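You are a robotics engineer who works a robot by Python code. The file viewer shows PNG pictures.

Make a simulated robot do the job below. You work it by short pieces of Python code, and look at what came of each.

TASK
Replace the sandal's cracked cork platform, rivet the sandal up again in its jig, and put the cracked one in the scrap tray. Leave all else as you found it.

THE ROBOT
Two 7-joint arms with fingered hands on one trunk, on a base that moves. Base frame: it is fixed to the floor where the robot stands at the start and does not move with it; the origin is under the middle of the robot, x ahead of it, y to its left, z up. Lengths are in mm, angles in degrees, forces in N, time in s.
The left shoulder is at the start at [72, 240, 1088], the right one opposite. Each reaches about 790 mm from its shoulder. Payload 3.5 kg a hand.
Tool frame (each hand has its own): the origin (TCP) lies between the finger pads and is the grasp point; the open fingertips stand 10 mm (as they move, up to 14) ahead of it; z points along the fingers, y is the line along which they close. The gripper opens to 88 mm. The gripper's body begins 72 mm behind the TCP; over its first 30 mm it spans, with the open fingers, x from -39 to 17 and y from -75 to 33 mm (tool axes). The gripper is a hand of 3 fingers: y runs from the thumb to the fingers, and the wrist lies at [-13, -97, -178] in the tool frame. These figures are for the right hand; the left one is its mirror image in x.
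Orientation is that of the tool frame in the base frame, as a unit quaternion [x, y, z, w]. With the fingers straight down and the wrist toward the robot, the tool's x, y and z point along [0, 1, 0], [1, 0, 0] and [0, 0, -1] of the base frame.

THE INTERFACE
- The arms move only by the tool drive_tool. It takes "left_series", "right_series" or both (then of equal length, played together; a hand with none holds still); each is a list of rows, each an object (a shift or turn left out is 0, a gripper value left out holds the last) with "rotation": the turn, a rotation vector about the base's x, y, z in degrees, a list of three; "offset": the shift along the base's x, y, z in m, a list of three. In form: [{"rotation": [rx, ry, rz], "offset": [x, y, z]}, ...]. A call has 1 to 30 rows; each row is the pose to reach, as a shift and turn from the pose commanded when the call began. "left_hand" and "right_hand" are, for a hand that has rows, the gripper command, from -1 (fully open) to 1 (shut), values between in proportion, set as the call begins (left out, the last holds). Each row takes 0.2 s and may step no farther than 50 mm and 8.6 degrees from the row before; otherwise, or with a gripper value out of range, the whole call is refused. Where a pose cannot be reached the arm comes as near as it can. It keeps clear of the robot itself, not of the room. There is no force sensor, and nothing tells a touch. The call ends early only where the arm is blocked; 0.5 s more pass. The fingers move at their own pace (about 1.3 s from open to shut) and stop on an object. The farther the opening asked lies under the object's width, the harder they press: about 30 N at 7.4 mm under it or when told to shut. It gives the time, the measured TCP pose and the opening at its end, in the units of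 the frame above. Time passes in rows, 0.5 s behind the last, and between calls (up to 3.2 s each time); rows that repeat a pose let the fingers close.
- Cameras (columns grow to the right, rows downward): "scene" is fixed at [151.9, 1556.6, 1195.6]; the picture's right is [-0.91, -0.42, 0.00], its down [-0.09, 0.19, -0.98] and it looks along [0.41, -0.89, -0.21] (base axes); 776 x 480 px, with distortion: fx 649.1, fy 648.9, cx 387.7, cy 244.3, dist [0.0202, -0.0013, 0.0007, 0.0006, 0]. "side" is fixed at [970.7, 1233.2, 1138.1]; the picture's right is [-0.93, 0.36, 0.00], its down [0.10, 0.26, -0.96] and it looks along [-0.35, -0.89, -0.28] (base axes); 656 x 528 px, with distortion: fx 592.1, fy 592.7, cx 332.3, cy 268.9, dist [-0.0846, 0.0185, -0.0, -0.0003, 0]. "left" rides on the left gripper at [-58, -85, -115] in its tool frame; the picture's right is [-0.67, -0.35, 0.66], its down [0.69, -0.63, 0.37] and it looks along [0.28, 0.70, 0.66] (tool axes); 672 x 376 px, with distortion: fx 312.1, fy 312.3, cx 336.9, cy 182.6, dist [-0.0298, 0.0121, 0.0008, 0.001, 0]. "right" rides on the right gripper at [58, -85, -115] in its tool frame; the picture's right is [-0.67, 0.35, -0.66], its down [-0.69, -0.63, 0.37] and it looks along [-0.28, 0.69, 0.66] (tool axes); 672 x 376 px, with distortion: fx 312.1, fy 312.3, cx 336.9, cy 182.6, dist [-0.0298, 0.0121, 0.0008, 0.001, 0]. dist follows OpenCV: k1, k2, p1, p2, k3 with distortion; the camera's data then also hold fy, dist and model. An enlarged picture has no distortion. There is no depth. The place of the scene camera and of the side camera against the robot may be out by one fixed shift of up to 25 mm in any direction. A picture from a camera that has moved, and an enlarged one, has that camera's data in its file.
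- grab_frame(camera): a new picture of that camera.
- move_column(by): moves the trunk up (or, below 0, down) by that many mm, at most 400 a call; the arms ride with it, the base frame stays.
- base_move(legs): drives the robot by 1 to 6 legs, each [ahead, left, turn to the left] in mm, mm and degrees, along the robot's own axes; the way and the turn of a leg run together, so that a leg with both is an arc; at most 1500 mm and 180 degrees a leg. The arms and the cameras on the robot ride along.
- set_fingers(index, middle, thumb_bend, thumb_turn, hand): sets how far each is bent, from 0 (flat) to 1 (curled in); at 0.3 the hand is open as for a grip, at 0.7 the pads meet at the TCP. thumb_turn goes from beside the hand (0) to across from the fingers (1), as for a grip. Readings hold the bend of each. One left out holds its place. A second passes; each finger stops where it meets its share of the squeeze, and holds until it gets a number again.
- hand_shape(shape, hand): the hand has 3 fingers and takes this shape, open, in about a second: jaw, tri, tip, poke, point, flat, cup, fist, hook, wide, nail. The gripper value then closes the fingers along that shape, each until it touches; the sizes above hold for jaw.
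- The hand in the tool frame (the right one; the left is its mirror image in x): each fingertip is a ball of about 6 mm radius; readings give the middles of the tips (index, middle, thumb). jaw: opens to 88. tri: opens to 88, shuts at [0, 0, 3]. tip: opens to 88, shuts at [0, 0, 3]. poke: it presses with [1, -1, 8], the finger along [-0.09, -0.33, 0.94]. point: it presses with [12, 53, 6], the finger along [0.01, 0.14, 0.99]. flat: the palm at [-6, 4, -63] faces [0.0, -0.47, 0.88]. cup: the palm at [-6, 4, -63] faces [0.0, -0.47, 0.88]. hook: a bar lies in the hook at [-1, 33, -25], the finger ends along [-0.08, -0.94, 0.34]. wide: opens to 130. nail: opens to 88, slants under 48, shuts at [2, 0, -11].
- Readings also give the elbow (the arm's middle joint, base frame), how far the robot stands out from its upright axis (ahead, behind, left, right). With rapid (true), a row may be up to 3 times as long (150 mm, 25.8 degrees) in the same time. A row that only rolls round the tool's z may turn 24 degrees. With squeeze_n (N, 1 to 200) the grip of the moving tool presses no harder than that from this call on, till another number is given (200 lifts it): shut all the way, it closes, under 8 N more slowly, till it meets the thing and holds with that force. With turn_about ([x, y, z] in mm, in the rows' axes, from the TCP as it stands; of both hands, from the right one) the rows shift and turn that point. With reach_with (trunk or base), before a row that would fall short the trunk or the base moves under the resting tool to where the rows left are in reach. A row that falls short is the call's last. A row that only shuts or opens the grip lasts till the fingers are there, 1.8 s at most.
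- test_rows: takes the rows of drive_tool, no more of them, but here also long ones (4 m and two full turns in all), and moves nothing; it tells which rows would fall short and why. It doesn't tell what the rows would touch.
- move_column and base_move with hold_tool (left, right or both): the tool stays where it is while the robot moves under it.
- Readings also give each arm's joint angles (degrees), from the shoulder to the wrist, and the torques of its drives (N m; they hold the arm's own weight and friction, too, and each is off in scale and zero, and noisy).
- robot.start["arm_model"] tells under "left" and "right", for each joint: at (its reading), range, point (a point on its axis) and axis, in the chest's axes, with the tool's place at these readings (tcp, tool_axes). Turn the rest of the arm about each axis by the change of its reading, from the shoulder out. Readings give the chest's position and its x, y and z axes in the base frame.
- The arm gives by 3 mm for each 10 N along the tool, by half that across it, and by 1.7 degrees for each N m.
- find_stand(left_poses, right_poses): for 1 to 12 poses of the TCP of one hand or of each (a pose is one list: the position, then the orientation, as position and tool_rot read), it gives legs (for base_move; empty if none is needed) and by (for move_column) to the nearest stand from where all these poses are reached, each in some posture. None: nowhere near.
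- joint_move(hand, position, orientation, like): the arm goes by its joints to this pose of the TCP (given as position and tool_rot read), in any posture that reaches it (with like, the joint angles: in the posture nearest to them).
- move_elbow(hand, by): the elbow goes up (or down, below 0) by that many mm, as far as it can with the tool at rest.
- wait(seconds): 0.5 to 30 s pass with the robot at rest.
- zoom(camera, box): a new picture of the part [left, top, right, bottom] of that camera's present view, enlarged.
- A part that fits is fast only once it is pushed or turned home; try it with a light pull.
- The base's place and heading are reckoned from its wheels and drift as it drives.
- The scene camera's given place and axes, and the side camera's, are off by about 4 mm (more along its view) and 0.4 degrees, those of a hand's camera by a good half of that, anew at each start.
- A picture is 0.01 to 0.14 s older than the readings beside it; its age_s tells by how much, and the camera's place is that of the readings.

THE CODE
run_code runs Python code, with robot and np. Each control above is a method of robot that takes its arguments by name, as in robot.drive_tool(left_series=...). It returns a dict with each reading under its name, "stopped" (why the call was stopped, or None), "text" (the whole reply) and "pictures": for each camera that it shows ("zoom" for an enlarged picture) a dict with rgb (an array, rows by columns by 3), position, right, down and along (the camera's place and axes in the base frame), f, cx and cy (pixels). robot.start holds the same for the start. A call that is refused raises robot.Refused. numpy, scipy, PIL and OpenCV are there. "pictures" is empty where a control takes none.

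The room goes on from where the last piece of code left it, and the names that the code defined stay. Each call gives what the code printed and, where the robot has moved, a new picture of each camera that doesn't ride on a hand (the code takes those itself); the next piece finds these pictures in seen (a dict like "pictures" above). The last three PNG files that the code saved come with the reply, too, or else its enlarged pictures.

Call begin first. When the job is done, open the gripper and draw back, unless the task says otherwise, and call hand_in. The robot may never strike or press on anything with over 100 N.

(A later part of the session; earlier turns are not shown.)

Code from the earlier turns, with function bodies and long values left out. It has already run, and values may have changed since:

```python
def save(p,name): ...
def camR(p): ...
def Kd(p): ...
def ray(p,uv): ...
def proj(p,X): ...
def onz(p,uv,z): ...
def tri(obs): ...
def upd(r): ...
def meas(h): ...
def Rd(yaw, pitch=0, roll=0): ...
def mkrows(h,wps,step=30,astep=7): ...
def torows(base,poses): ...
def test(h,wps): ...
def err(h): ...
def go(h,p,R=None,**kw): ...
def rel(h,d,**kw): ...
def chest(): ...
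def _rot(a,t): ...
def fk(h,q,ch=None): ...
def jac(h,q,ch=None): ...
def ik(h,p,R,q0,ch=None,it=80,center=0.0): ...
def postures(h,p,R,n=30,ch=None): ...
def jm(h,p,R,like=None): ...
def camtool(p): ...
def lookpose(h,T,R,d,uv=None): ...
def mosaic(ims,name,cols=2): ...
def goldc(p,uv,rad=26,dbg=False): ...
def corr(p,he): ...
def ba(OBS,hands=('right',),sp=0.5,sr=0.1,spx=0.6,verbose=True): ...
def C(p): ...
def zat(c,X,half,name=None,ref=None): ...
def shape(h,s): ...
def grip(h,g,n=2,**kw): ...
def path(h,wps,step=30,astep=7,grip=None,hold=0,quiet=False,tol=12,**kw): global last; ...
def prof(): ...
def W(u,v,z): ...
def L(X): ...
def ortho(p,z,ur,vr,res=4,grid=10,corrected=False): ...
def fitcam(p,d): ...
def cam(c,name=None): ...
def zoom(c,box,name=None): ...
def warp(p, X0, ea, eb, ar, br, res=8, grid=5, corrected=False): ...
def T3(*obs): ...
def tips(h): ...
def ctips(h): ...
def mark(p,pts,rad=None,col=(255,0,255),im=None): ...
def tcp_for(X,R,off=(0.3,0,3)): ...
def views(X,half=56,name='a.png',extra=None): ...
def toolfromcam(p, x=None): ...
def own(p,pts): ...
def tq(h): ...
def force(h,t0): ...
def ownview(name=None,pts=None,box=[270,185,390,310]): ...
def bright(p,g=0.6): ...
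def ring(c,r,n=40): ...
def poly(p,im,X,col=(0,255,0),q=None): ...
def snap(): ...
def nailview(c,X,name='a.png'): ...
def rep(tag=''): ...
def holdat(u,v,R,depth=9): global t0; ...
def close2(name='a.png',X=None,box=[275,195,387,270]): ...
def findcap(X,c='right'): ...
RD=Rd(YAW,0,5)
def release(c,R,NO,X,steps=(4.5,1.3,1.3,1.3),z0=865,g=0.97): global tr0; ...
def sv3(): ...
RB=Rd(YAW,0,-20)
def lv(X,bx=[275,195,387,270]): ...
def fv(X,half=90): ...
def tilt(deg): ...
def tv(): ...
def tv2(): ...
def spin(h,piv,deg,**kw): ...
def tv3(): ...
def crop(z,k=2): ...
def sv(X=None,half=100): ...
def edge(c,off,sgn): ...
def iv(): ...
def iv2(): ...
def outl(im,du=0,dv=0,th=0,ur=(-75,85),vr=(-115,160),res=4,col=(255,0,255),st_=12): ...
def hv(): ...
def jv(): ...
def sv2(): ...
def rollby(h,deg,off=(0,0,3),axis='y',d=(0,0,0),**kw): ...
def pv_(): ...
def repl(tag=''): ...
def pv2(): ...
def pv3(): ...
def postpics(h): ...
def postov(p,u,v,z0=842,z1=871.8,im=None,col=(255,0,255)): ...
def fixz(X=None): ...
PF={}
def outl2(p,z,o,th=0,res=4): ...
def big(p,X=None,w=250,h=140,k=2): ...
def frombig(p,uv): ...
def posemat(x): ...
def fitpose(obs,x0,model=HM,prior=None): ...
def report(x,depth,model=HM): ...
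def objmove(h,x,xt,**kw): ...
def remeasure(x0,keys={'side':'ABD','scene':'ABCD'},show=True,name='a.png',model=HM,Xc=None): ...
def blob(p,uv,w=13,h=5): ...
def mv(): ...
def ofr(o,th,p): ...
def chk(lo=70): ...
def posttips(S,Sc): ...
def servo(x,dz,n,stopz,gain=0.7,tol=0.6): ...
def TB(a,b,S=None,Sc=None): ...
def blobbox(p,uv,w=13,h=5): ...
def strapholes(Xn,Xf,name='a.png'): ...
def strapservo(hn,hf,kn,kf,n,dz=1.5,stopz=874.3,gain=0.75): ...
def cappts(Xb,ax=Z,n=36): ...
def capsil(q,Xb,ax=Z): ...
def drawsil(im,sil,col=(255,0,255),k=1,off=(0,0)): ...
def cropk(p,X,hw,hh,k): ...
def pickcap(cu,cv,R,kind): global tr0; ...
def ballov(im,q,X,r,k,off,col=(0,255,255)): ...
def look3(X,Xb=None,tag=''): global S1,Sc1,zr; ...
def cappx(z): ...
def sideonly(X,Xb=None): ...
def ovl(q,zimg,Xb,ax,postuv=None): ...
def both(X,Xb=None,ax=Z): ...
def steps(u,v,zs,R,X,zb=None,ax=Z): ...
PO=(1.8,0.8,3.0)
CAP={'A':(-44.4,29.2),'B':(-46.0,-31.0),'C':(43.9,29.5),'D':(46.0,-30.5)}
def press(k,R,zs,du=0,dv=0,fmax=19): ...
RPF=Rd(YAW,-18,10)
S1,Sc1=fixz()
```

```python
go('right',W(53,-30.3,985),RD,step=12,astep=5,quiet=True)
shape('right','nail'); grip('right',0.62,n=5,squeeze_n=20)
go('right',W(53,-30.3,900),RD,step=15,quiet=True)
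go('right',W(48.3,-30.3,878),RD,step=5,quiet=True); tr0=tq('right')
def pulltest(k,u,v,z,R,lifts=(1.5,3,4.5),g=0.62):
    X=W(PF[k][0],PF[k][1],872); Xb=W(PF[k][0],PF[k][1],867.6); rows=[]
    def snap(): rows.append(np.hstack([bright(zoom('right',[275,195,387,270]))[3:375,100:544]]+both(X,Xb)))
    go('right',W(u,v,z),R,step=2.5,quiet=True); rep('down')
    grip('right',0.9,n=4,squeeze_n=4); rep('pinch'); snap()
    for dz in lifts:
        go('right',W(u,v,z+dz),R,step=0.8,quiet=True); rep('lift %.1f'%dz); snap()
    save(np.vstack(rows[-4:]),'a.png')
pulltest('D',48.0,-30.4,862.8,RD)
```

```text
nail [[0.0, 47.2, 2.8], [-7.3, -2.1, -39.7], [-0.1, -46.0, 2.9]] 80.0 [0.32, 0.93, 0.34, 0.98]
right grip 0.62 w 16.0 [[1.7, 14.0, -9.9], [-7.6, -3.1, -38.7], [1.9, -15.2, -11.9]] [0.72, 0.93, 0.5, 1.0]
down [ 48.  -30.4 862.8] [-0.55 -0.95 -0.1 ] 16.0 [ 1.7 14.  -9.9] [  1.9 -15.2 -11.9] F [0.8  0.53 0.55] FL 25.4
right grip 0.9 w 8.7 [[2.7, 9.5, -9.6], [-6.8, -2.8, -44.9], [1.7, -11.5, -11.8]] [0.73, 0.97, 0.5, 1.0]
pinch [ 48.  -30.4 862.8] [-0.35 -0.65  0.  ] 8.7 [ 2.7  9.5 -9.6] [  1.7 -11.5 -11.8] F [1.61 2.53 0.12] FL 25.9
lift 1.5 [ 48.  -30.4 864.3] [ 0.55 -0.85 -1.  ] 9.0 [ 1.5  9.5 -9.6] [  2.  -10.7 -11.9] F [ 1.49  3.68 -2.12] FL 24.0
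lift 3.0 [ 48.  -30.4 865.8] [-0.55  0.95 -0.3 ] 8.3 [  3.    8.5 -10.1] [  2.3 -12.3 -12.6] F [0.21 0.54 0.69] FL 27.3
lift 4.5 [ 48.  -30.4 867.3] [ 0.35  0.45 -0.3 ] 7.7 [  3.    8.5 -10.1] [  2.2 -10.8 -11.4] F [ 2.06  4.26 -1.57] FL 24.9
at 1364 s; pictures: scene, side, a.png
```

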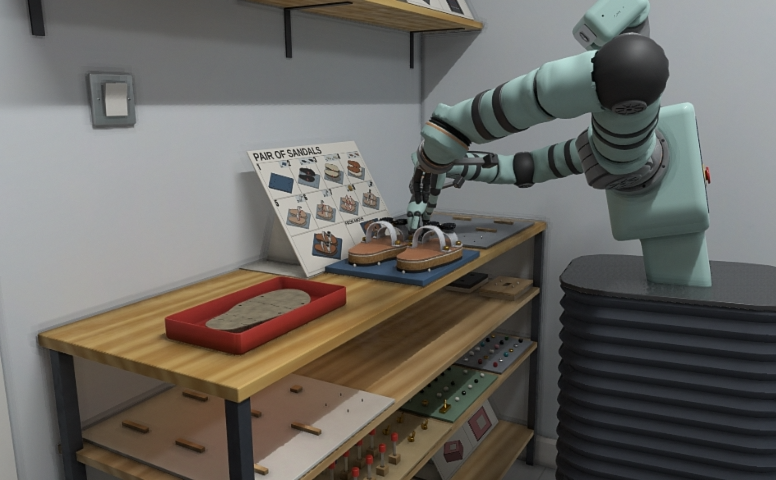

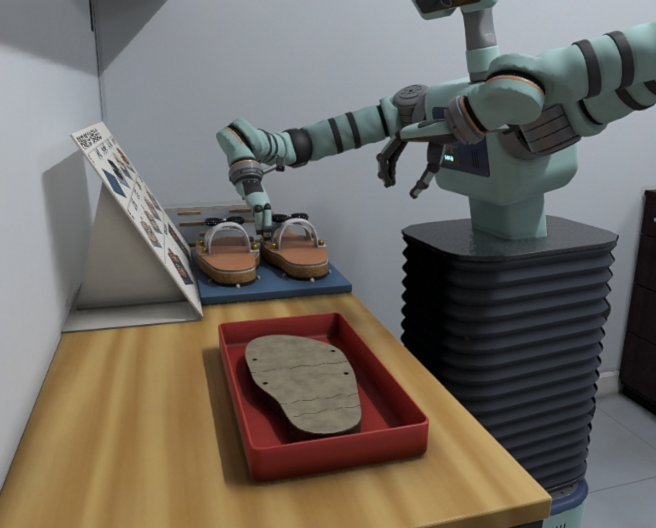

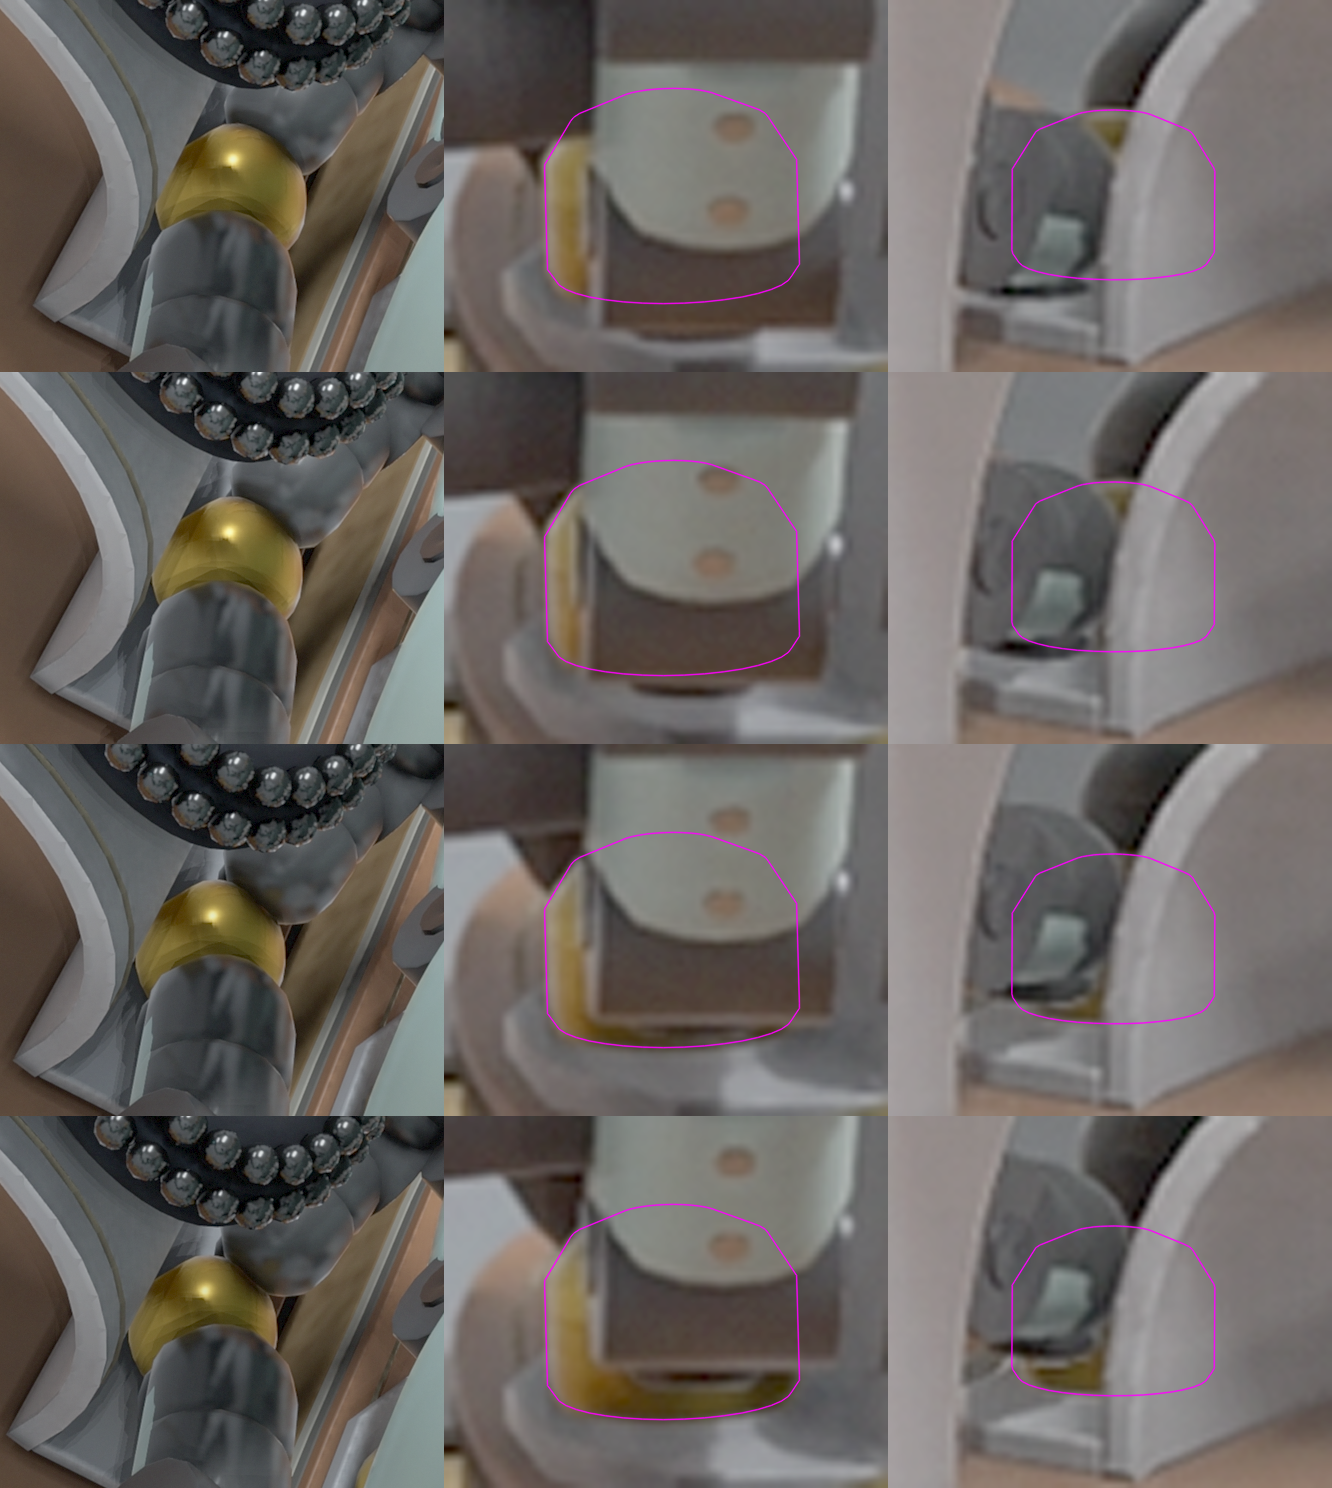

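```python
def lifts(k,u,v,zs,R):
    X=W(PF[k][0],PF[k][1],872); Xb=W(PF[k][0],PF[k][1],867.6); rows=[]
    for z in zs:
        go('right',W(u,v,z),R,step=0.8,quiet=True); rep('z')
        rows.append(np.hstack([bright(zoom('right',[275,195,387,270]))[3:375,100:544]]+both(X,Xb)))
    save(np.vstack(rows[-4:]),'a.png')
lifts('D',48.0,-30.4,(868.4,869.5,870.6),RD)
```

```text
z [ 48.  -30.4 868.4] [ 0.75  0.15 -0.1 ] 7.4 [ 1.7  8.9 -9.7] [  2.2 -10.8 -11.4] F [ 1.68  4.35 -2.86] FL 26.4
z [ 48.  -30.4 869.5] [ 0.25 -0.25 -0.2 ] 7.6 [  3.5   8.8 -10. ] [  2.2 -10.8 -11.4] F [ 0.01  2.28 -2.34] FL 27.4
z [ 48.  -30.4 870.6] [-0.45 -0.15 -0.5 ] 4.7 [  4.4   5.4 -11.1] [  2.1  -8.6 -12.7] F [-0.39 -0.23  0.46] FL 27.2
at 1367 s; pictures: scene, side, a.png
```

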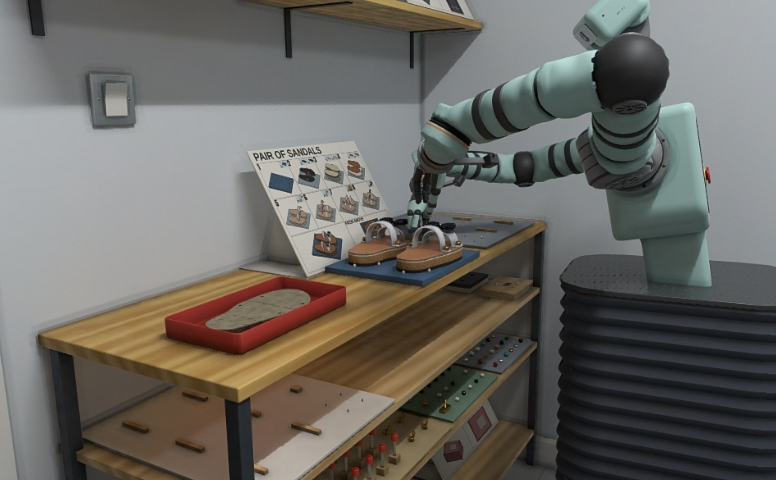

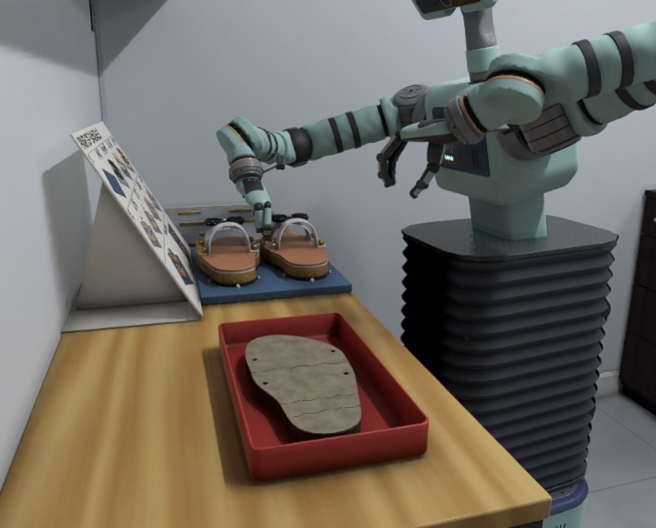

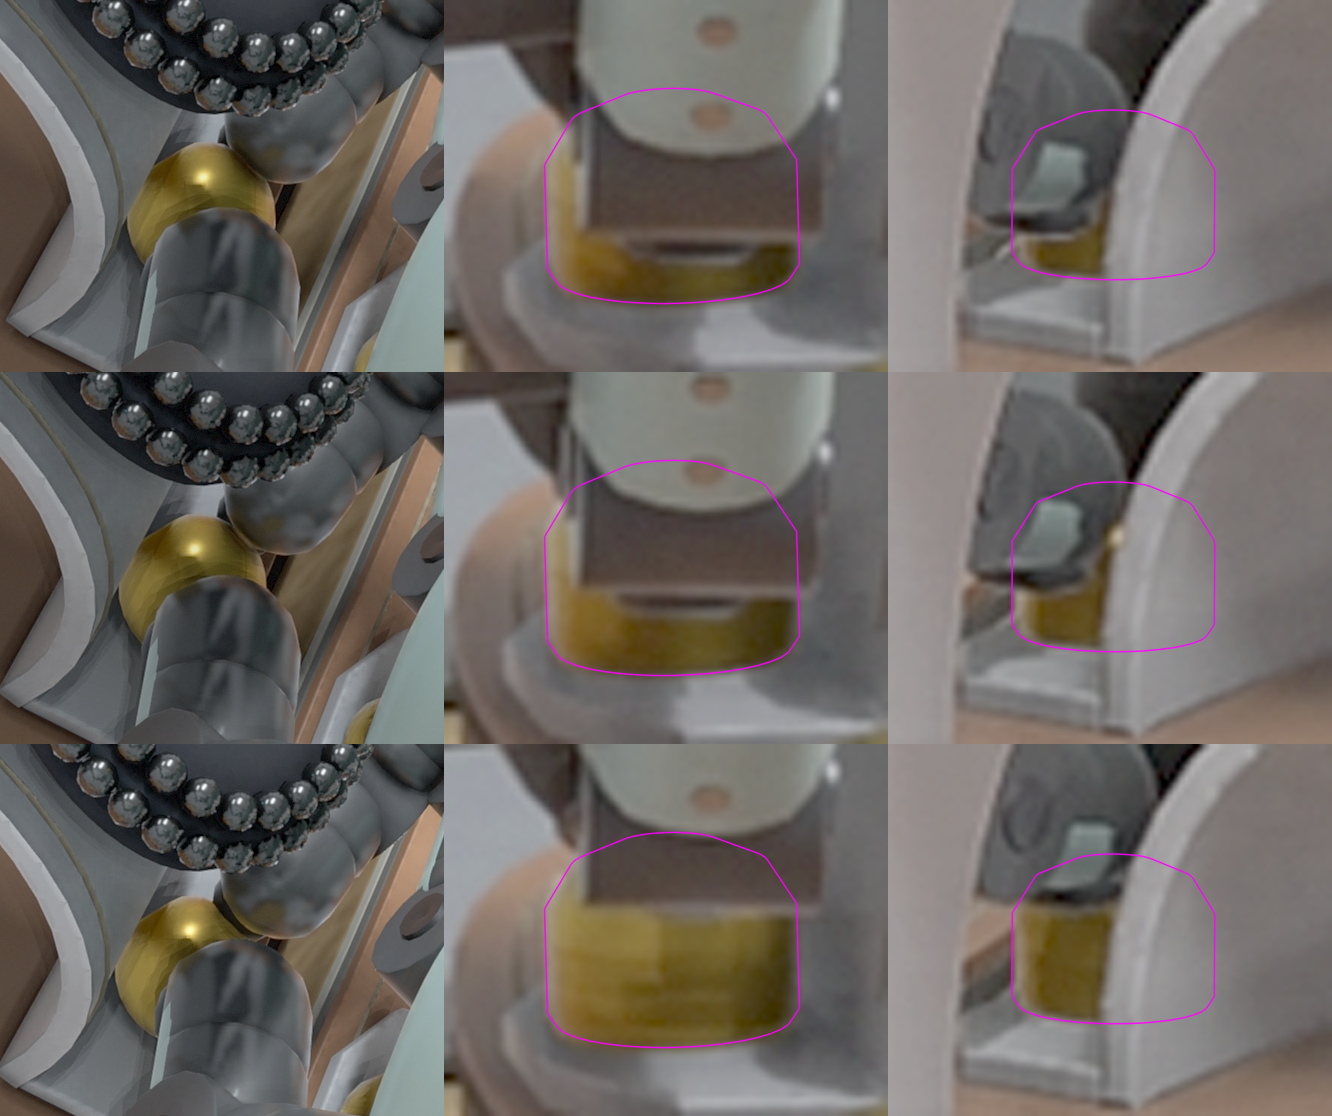

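```python
go('right',W(48.5,-30.4,880),RD,step=3,quiet=True)
grip('right',0.64,n=3,squeeze_n=20)
go('right',W(53,-30.4,895),RD,step=8,quiet=True)
go('right',W(53,30.2,895),RD,step=12,quiet=True)
go('right',W(46.3,30.2,878),RD,step=5,quiet=True); tr0=tq('right')
pulltest('C',46.0,30.2,863.2,RD,lifts=(2,3.7,5.2,6.5,7.8))
```

```text
right grip 0.64 w 14.8 [[2.6, 13.5, -10.0], [-6.9, -2.9, -39.7], [2.6, -15.2, -10.9]] [0.72, 0.93, 0.5, 1.0]
down [ 46.   30.2 863.2] [-0.26  1.33 -1.  ] 14.8 [  2.6  13.5 -10. ] [  2.6 -15.2 -10.9] F [0.57 0.62 0.1 ] FL 26.2
right grip 0.9 w 8.7 [[3.9, 10.0, -9.8], [-7.2, -3.3, -46.4], [2.2, -11.9, -12.1]] [0.74, 0.98, 0.5, 1.0]
pinch [ 46.   30.2 863.2] [-0.26  1.23 -1.  ] 8.7 [ 3.9 10.  -9.8] [  2.2 -11.9 -12.1] F [-0.15 -0.57  0.01] FL 26.3
lift 2.0 [ 46.   30.2 865.2] [-0.26  0.83 -1.5 ] 8.4 [ 3.9 10.  -9.8] [  2.2 -11.9 -12.1] F [ 0.1   1.   -1.21] FL 25.7
lift 3.7 [ 46.   30.2 866.9] [ 0.14 -0.07 -1.4 ] 8.0 [  2.8   8.9 -10.1] [  2.2 -11.9 -12.1] F [-0.15 -0.8  -0.28] FL 25.2
lift 5.2 [ 46.   30.2 868.4] [-0.96  0.73 -0.5 ] 7.5 [  2.8   8.9 -10.1] [  2.2 -11.9 -12.1] F [ 0.55  1.06 -1.86] FL 24.3
lift 6.5 [ 46.   30.2 869.7] [ 1.34  0.13 -0.1 ] 7.1 [  2.8   8.9 -10.1] [  2.2 -11.9 -12.1] F [-0.8   0.17 -1.85] FL 26.4
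lift 7.8 [ 46.   30.2 871. ] [ 0.34  0.23 -1.1 ] 6.9 [  2.8   8.9 -10.1] [  2.1 -11.7 -10.1] F [-1.86 -1.42 -0.97] FL 25.5
at 1379 s; pictures: scene, side, a.png
```

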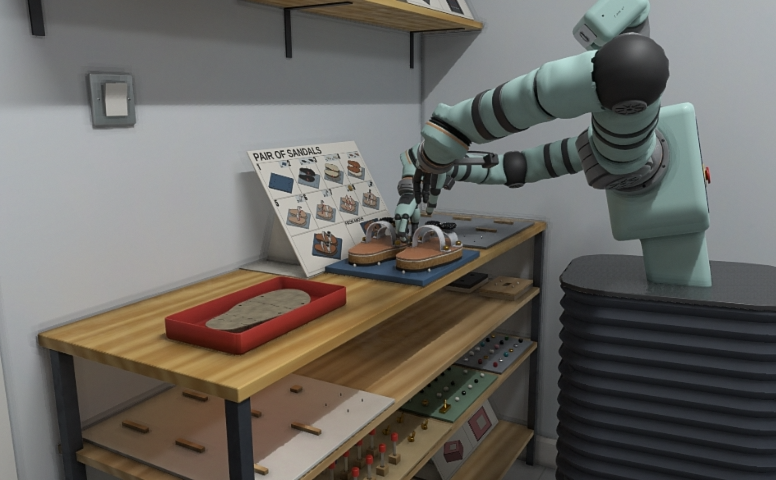

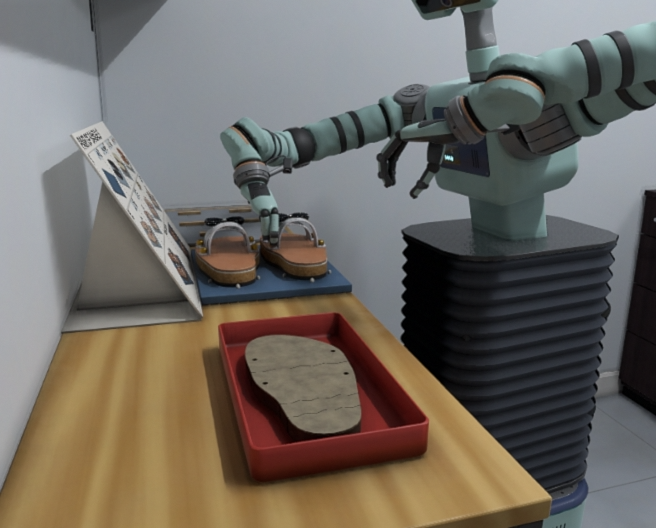

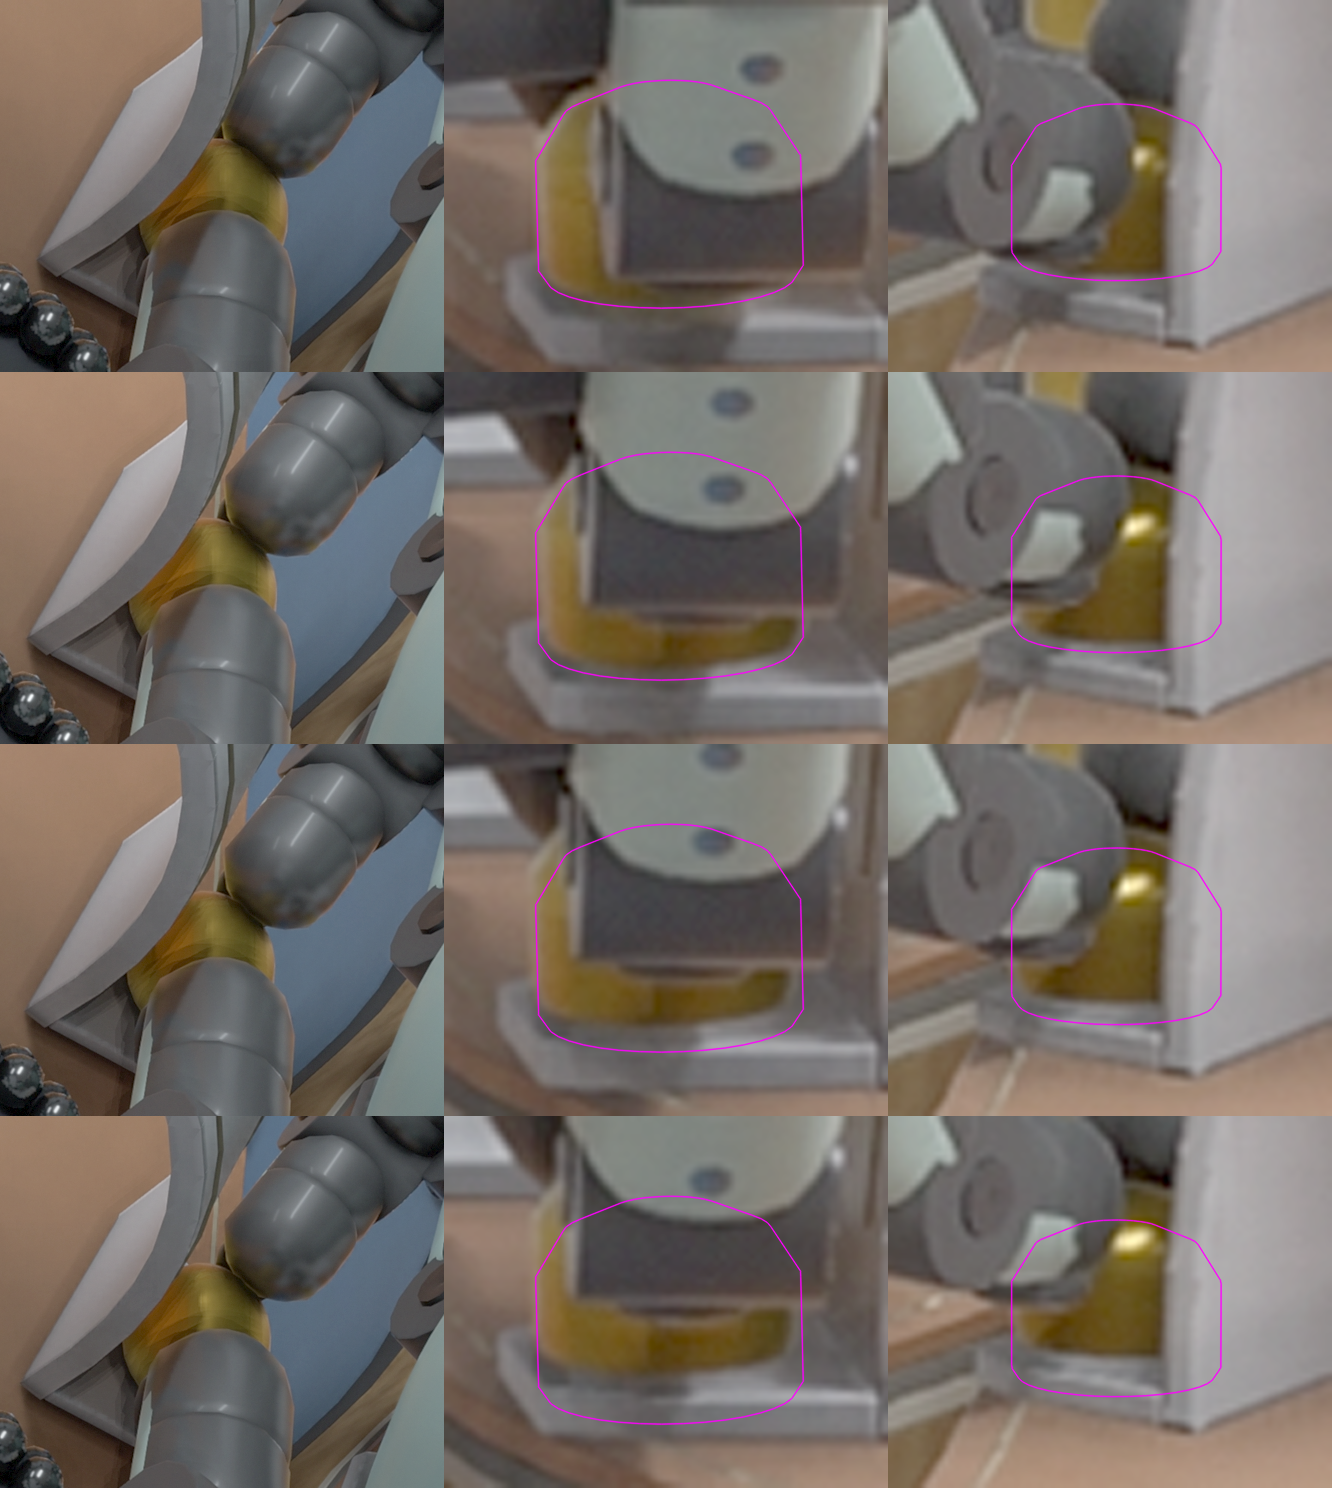

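```python
lifts('C',46.0,30.2,(869.5,868,866.5),RD)
grip('right',0.66,n=3,squeeze_n=5)
go('right',W(47,30.2,878),RD,step=3,quiet=True)
go('right',W(53,30.2,900),RD,step=8,quiet=True)
go('right',W(53,30.2,960),RD,step=15,quiet=True)
S1,Sc1=fixz(); mosaic([big(S1,W(0,10,870)),big(Sc1,W(0,10,870))],'c.png',cols=1)
```

```text
z [ 46.   30.2 869.5] [ 0.74 -0.57  0.  ] 7.1 [  2.8   8.9 -10.1] [  1.9 -11.8 -11.5] F [ 1.83  2.07 -0.53] FL 24.9
z [ 46.   30.2 868. ] [0.14 0.23 0.2 ] 7.1 [  2.8   8.9 -10.1] [  1.9 -11.8 -11.5] F [ 1.18 -1.09  0.85] FL 25.4
z [ 46.   30.2 866.5] [0.14 0.13 1.4 ] 7.9 [  2.8   8.9 -10.1] [  1.9 -11.8 -11.5] F [2.35 1.79 2.96] FL 27.6
right grip 0.66 w 14.9 [[2.3, 13.2, -10.4], [-7.2, -3.2, -40.7], [1.5, -14.0, -12.0]] [0.72, 0.94, 0.5, 1.0]
at 1386 s; pictures: scene, side, a.png, c.png
```

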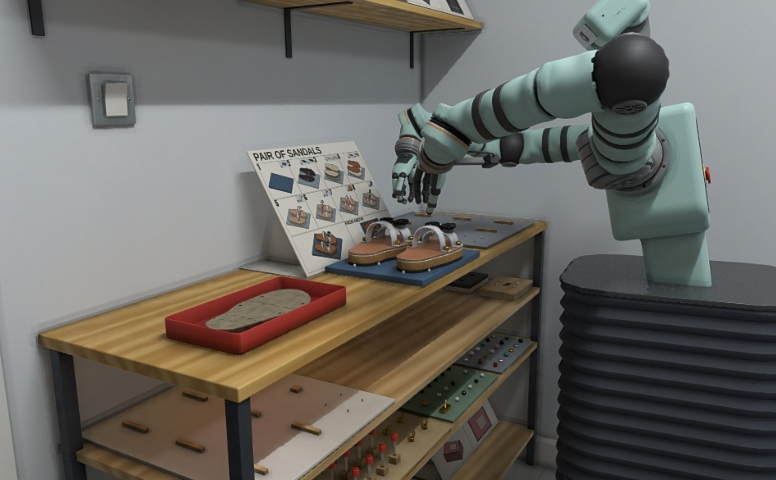

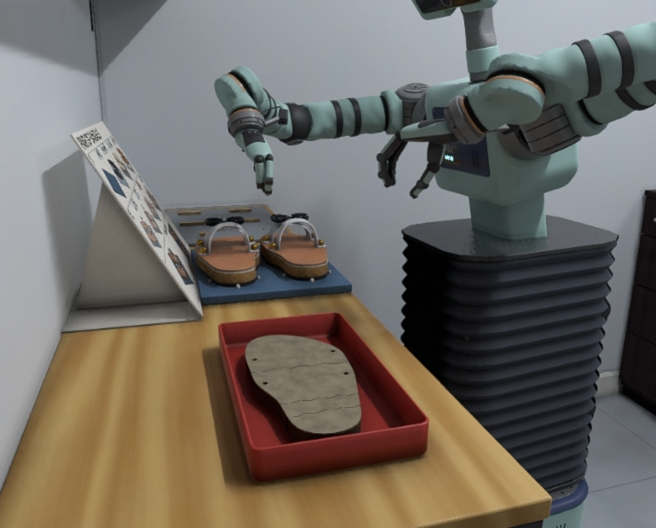

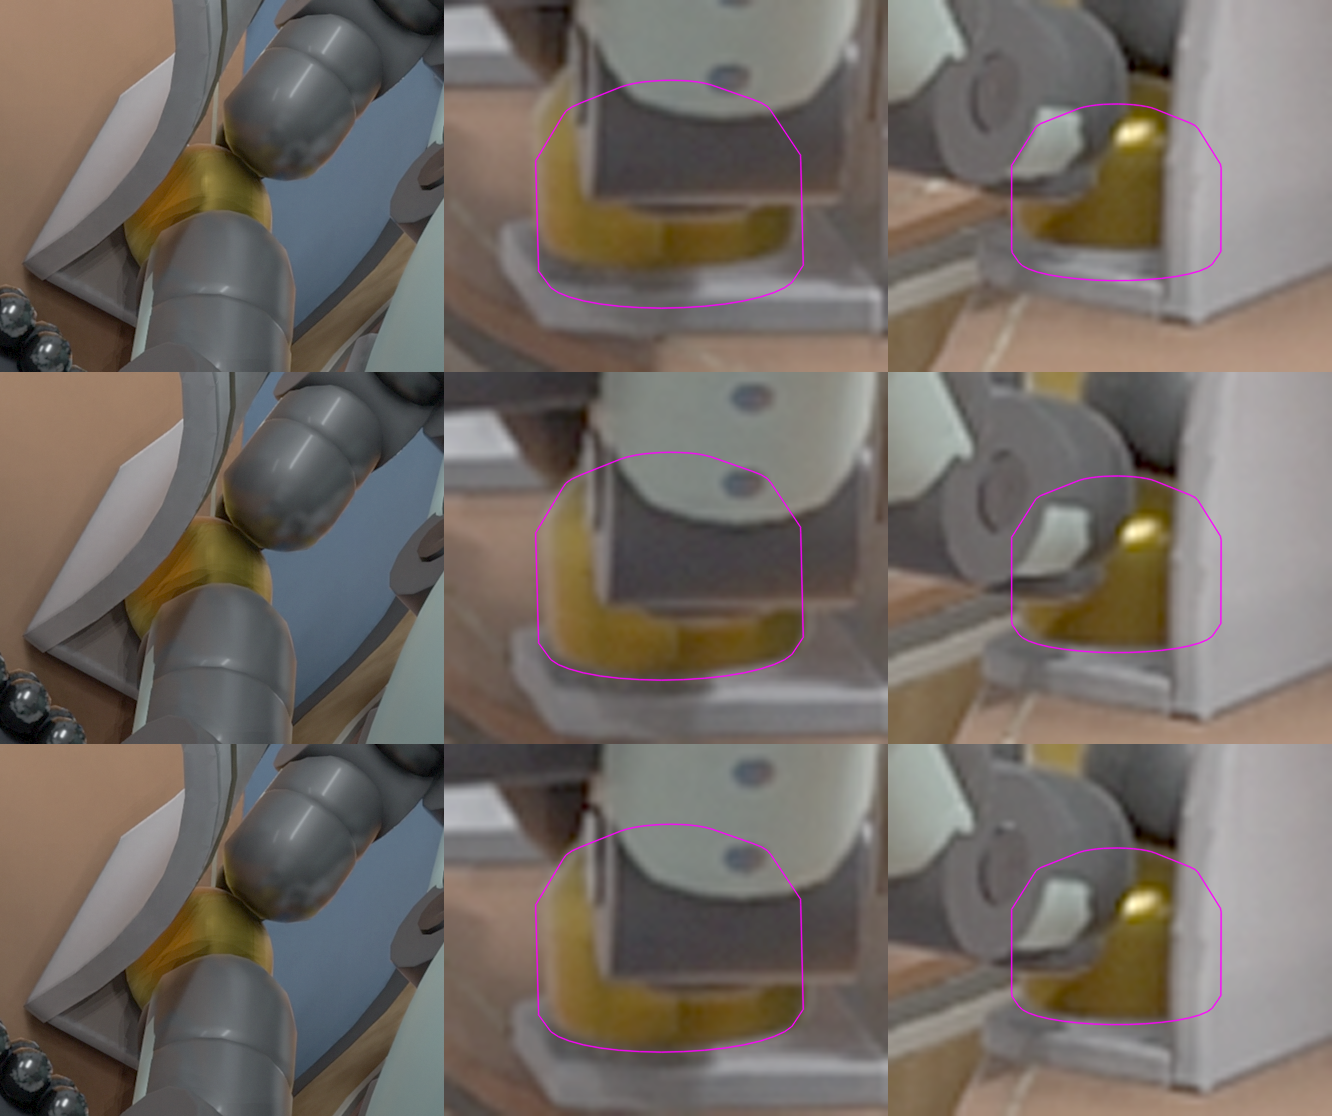

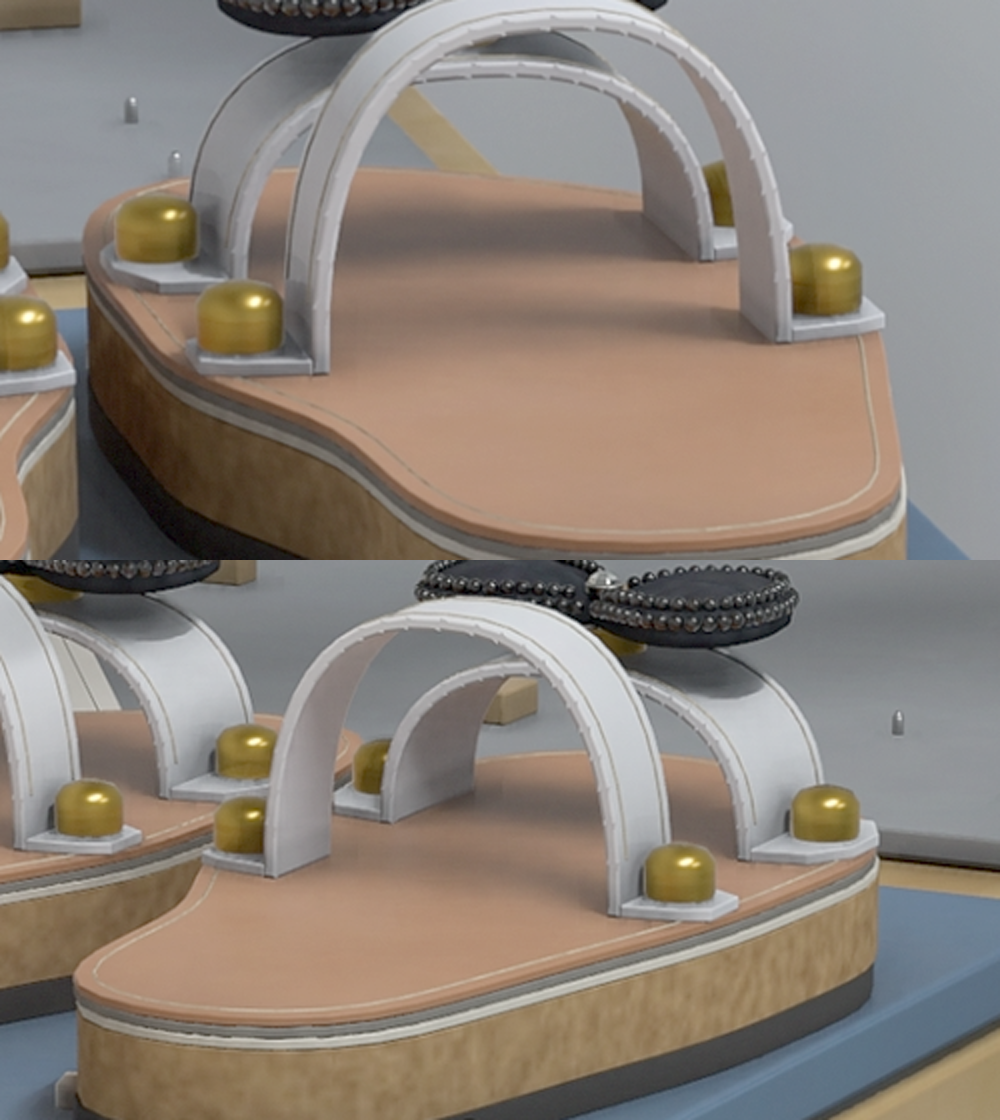

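```python
go('right',W(-48,30.2,960),RB,step=15,astep=5,quiet=True)
go('right',W(-47,30.2,895),RB,step=12,quiet=True)
go('right',W(-41.3,30.0,878),RB,step=5,quiet=True); tr0=tq('right')
pulltest('A',-41.0,30.0,866.0,RB,lifts=(1.6,3.1,4.5))
```

```text
down [-41.  30. 866.] [0.17 0.44 0.7 ] 15.1 [  2.3  13.2 -10.4] [  1.5 -14.  -12. ] F [ 0.21 -1.72  0.69] FL 26.0
right grip 0.9 w 8.3 [[2.8, 8.6, -10.5], [-7.7, -2.6, -46.3], [2.3, -11.1, -11.8]] [0.74, 0.98, 0.5, 1.0]
pinch [-41.  30. 866.] [0.07 0.84 1.  ] 8.3 [  2.8   8.6 -10.5] [  2.3 -11.1 -11.8] F [-0.67  1.24  1.23] FL 26.3
lift 1.6 [-41.   30.  867.6] [ 1.17 -0.46  0.2 ] 8.2 [  2.8   8.6 -10.5] [  2.3 -11.1 -11.8] F [-0.05  2.41 -1.52] FL 24.9
lift 3.1 [-41.   30.  869.1] [-0.43  0.44  0.4 ] 7.5 [  2.8   8.6 -10.5] [  2.3 -11.1 -11.8] F [ 0.2   2.04 -2.25] FL 24.5
lift 4.5 [-41.   30.  870.5] [-0.73  1.14 -0.6 ] 7.4 [  2.8   8.6 -10.5] [  2.3 -11.1 -11.8] F [ 1.13 -1.32 -1.45] FL 24.7
at 1395 s; pictures: scene, side, a.png
```

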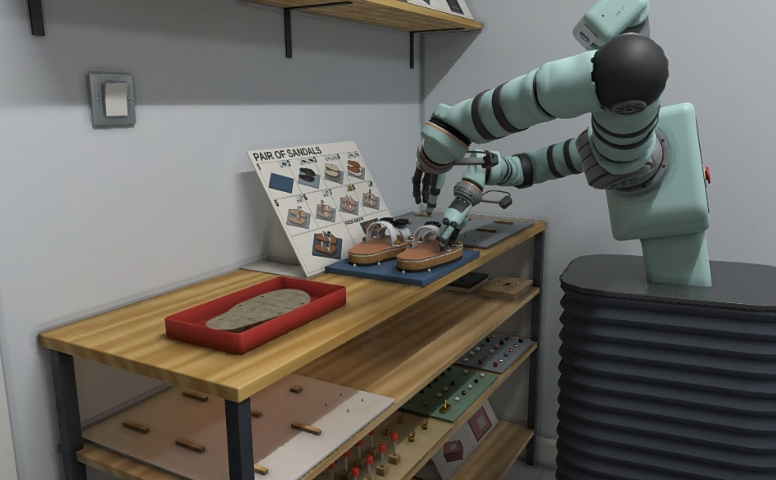

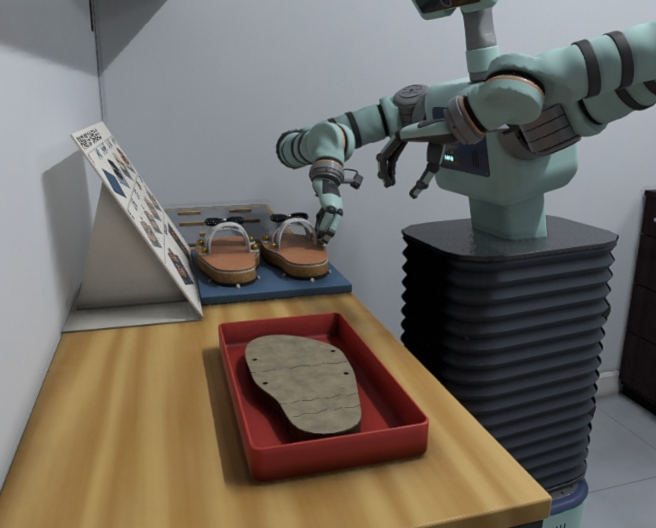

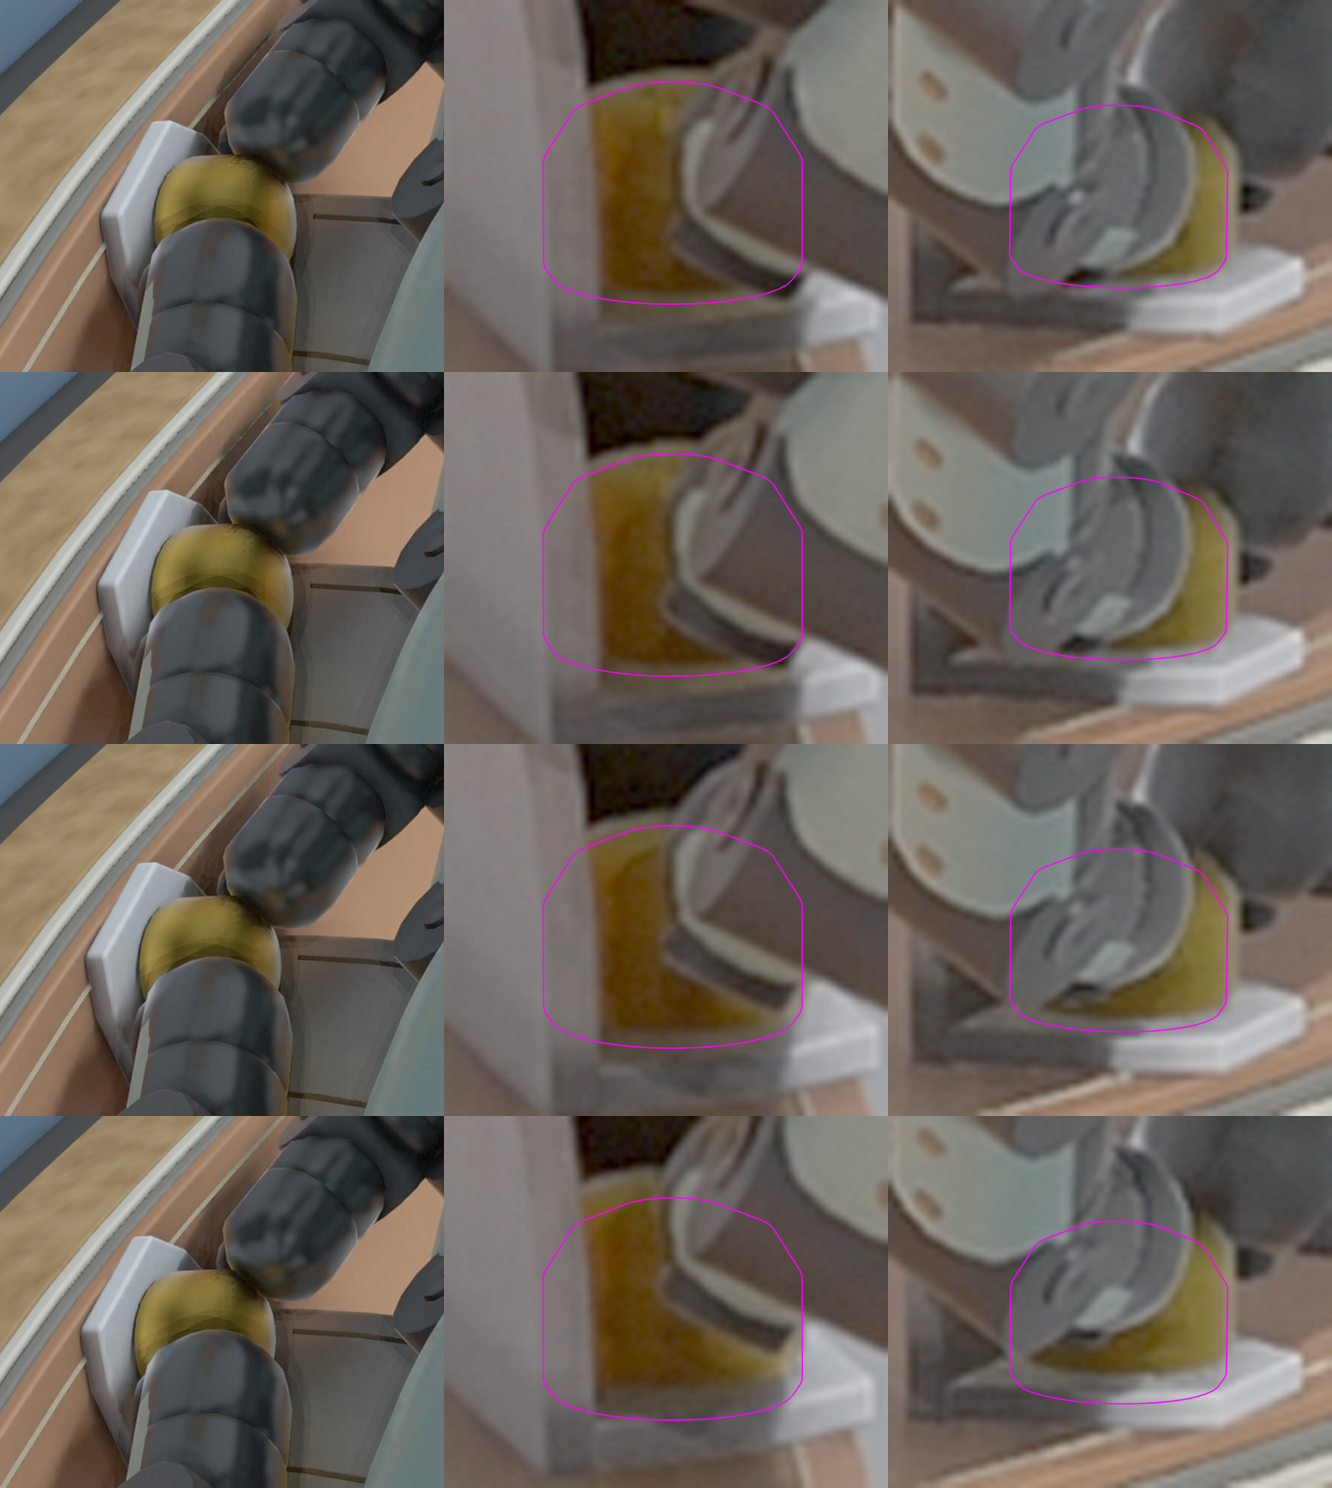

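```python
lifts('A',-41.0,30.0,(871.7,870,868.2),RB)
```

```text
z [-41.   30.  871.7] [0.17 0.94 0.  ] 7.4 [  4.1   8.1 -10.6] [  3.2  -9.8 -13.3] F [-0.93 -0.73  0.6 ] FL 27.1
z [-41.  30. 870.] [-0.43 -0.26  1.4 ] 5.5 [ 3.2  9.2 -9. ] [  1.2  -7.8 -12.1] F [-2.07 -3.88  3.9 ] FL 26.2
z [-41.   30.  868.2] [-0.33 -0.16  3.2 ] 6.0 [ 3.2  9.2 -9. ] [  1.6  -9.3 -11.6] F [-1.57 -1.46  6.8 ] FL 25.0
at 1398 s; pictures: scene, side, a.png
```

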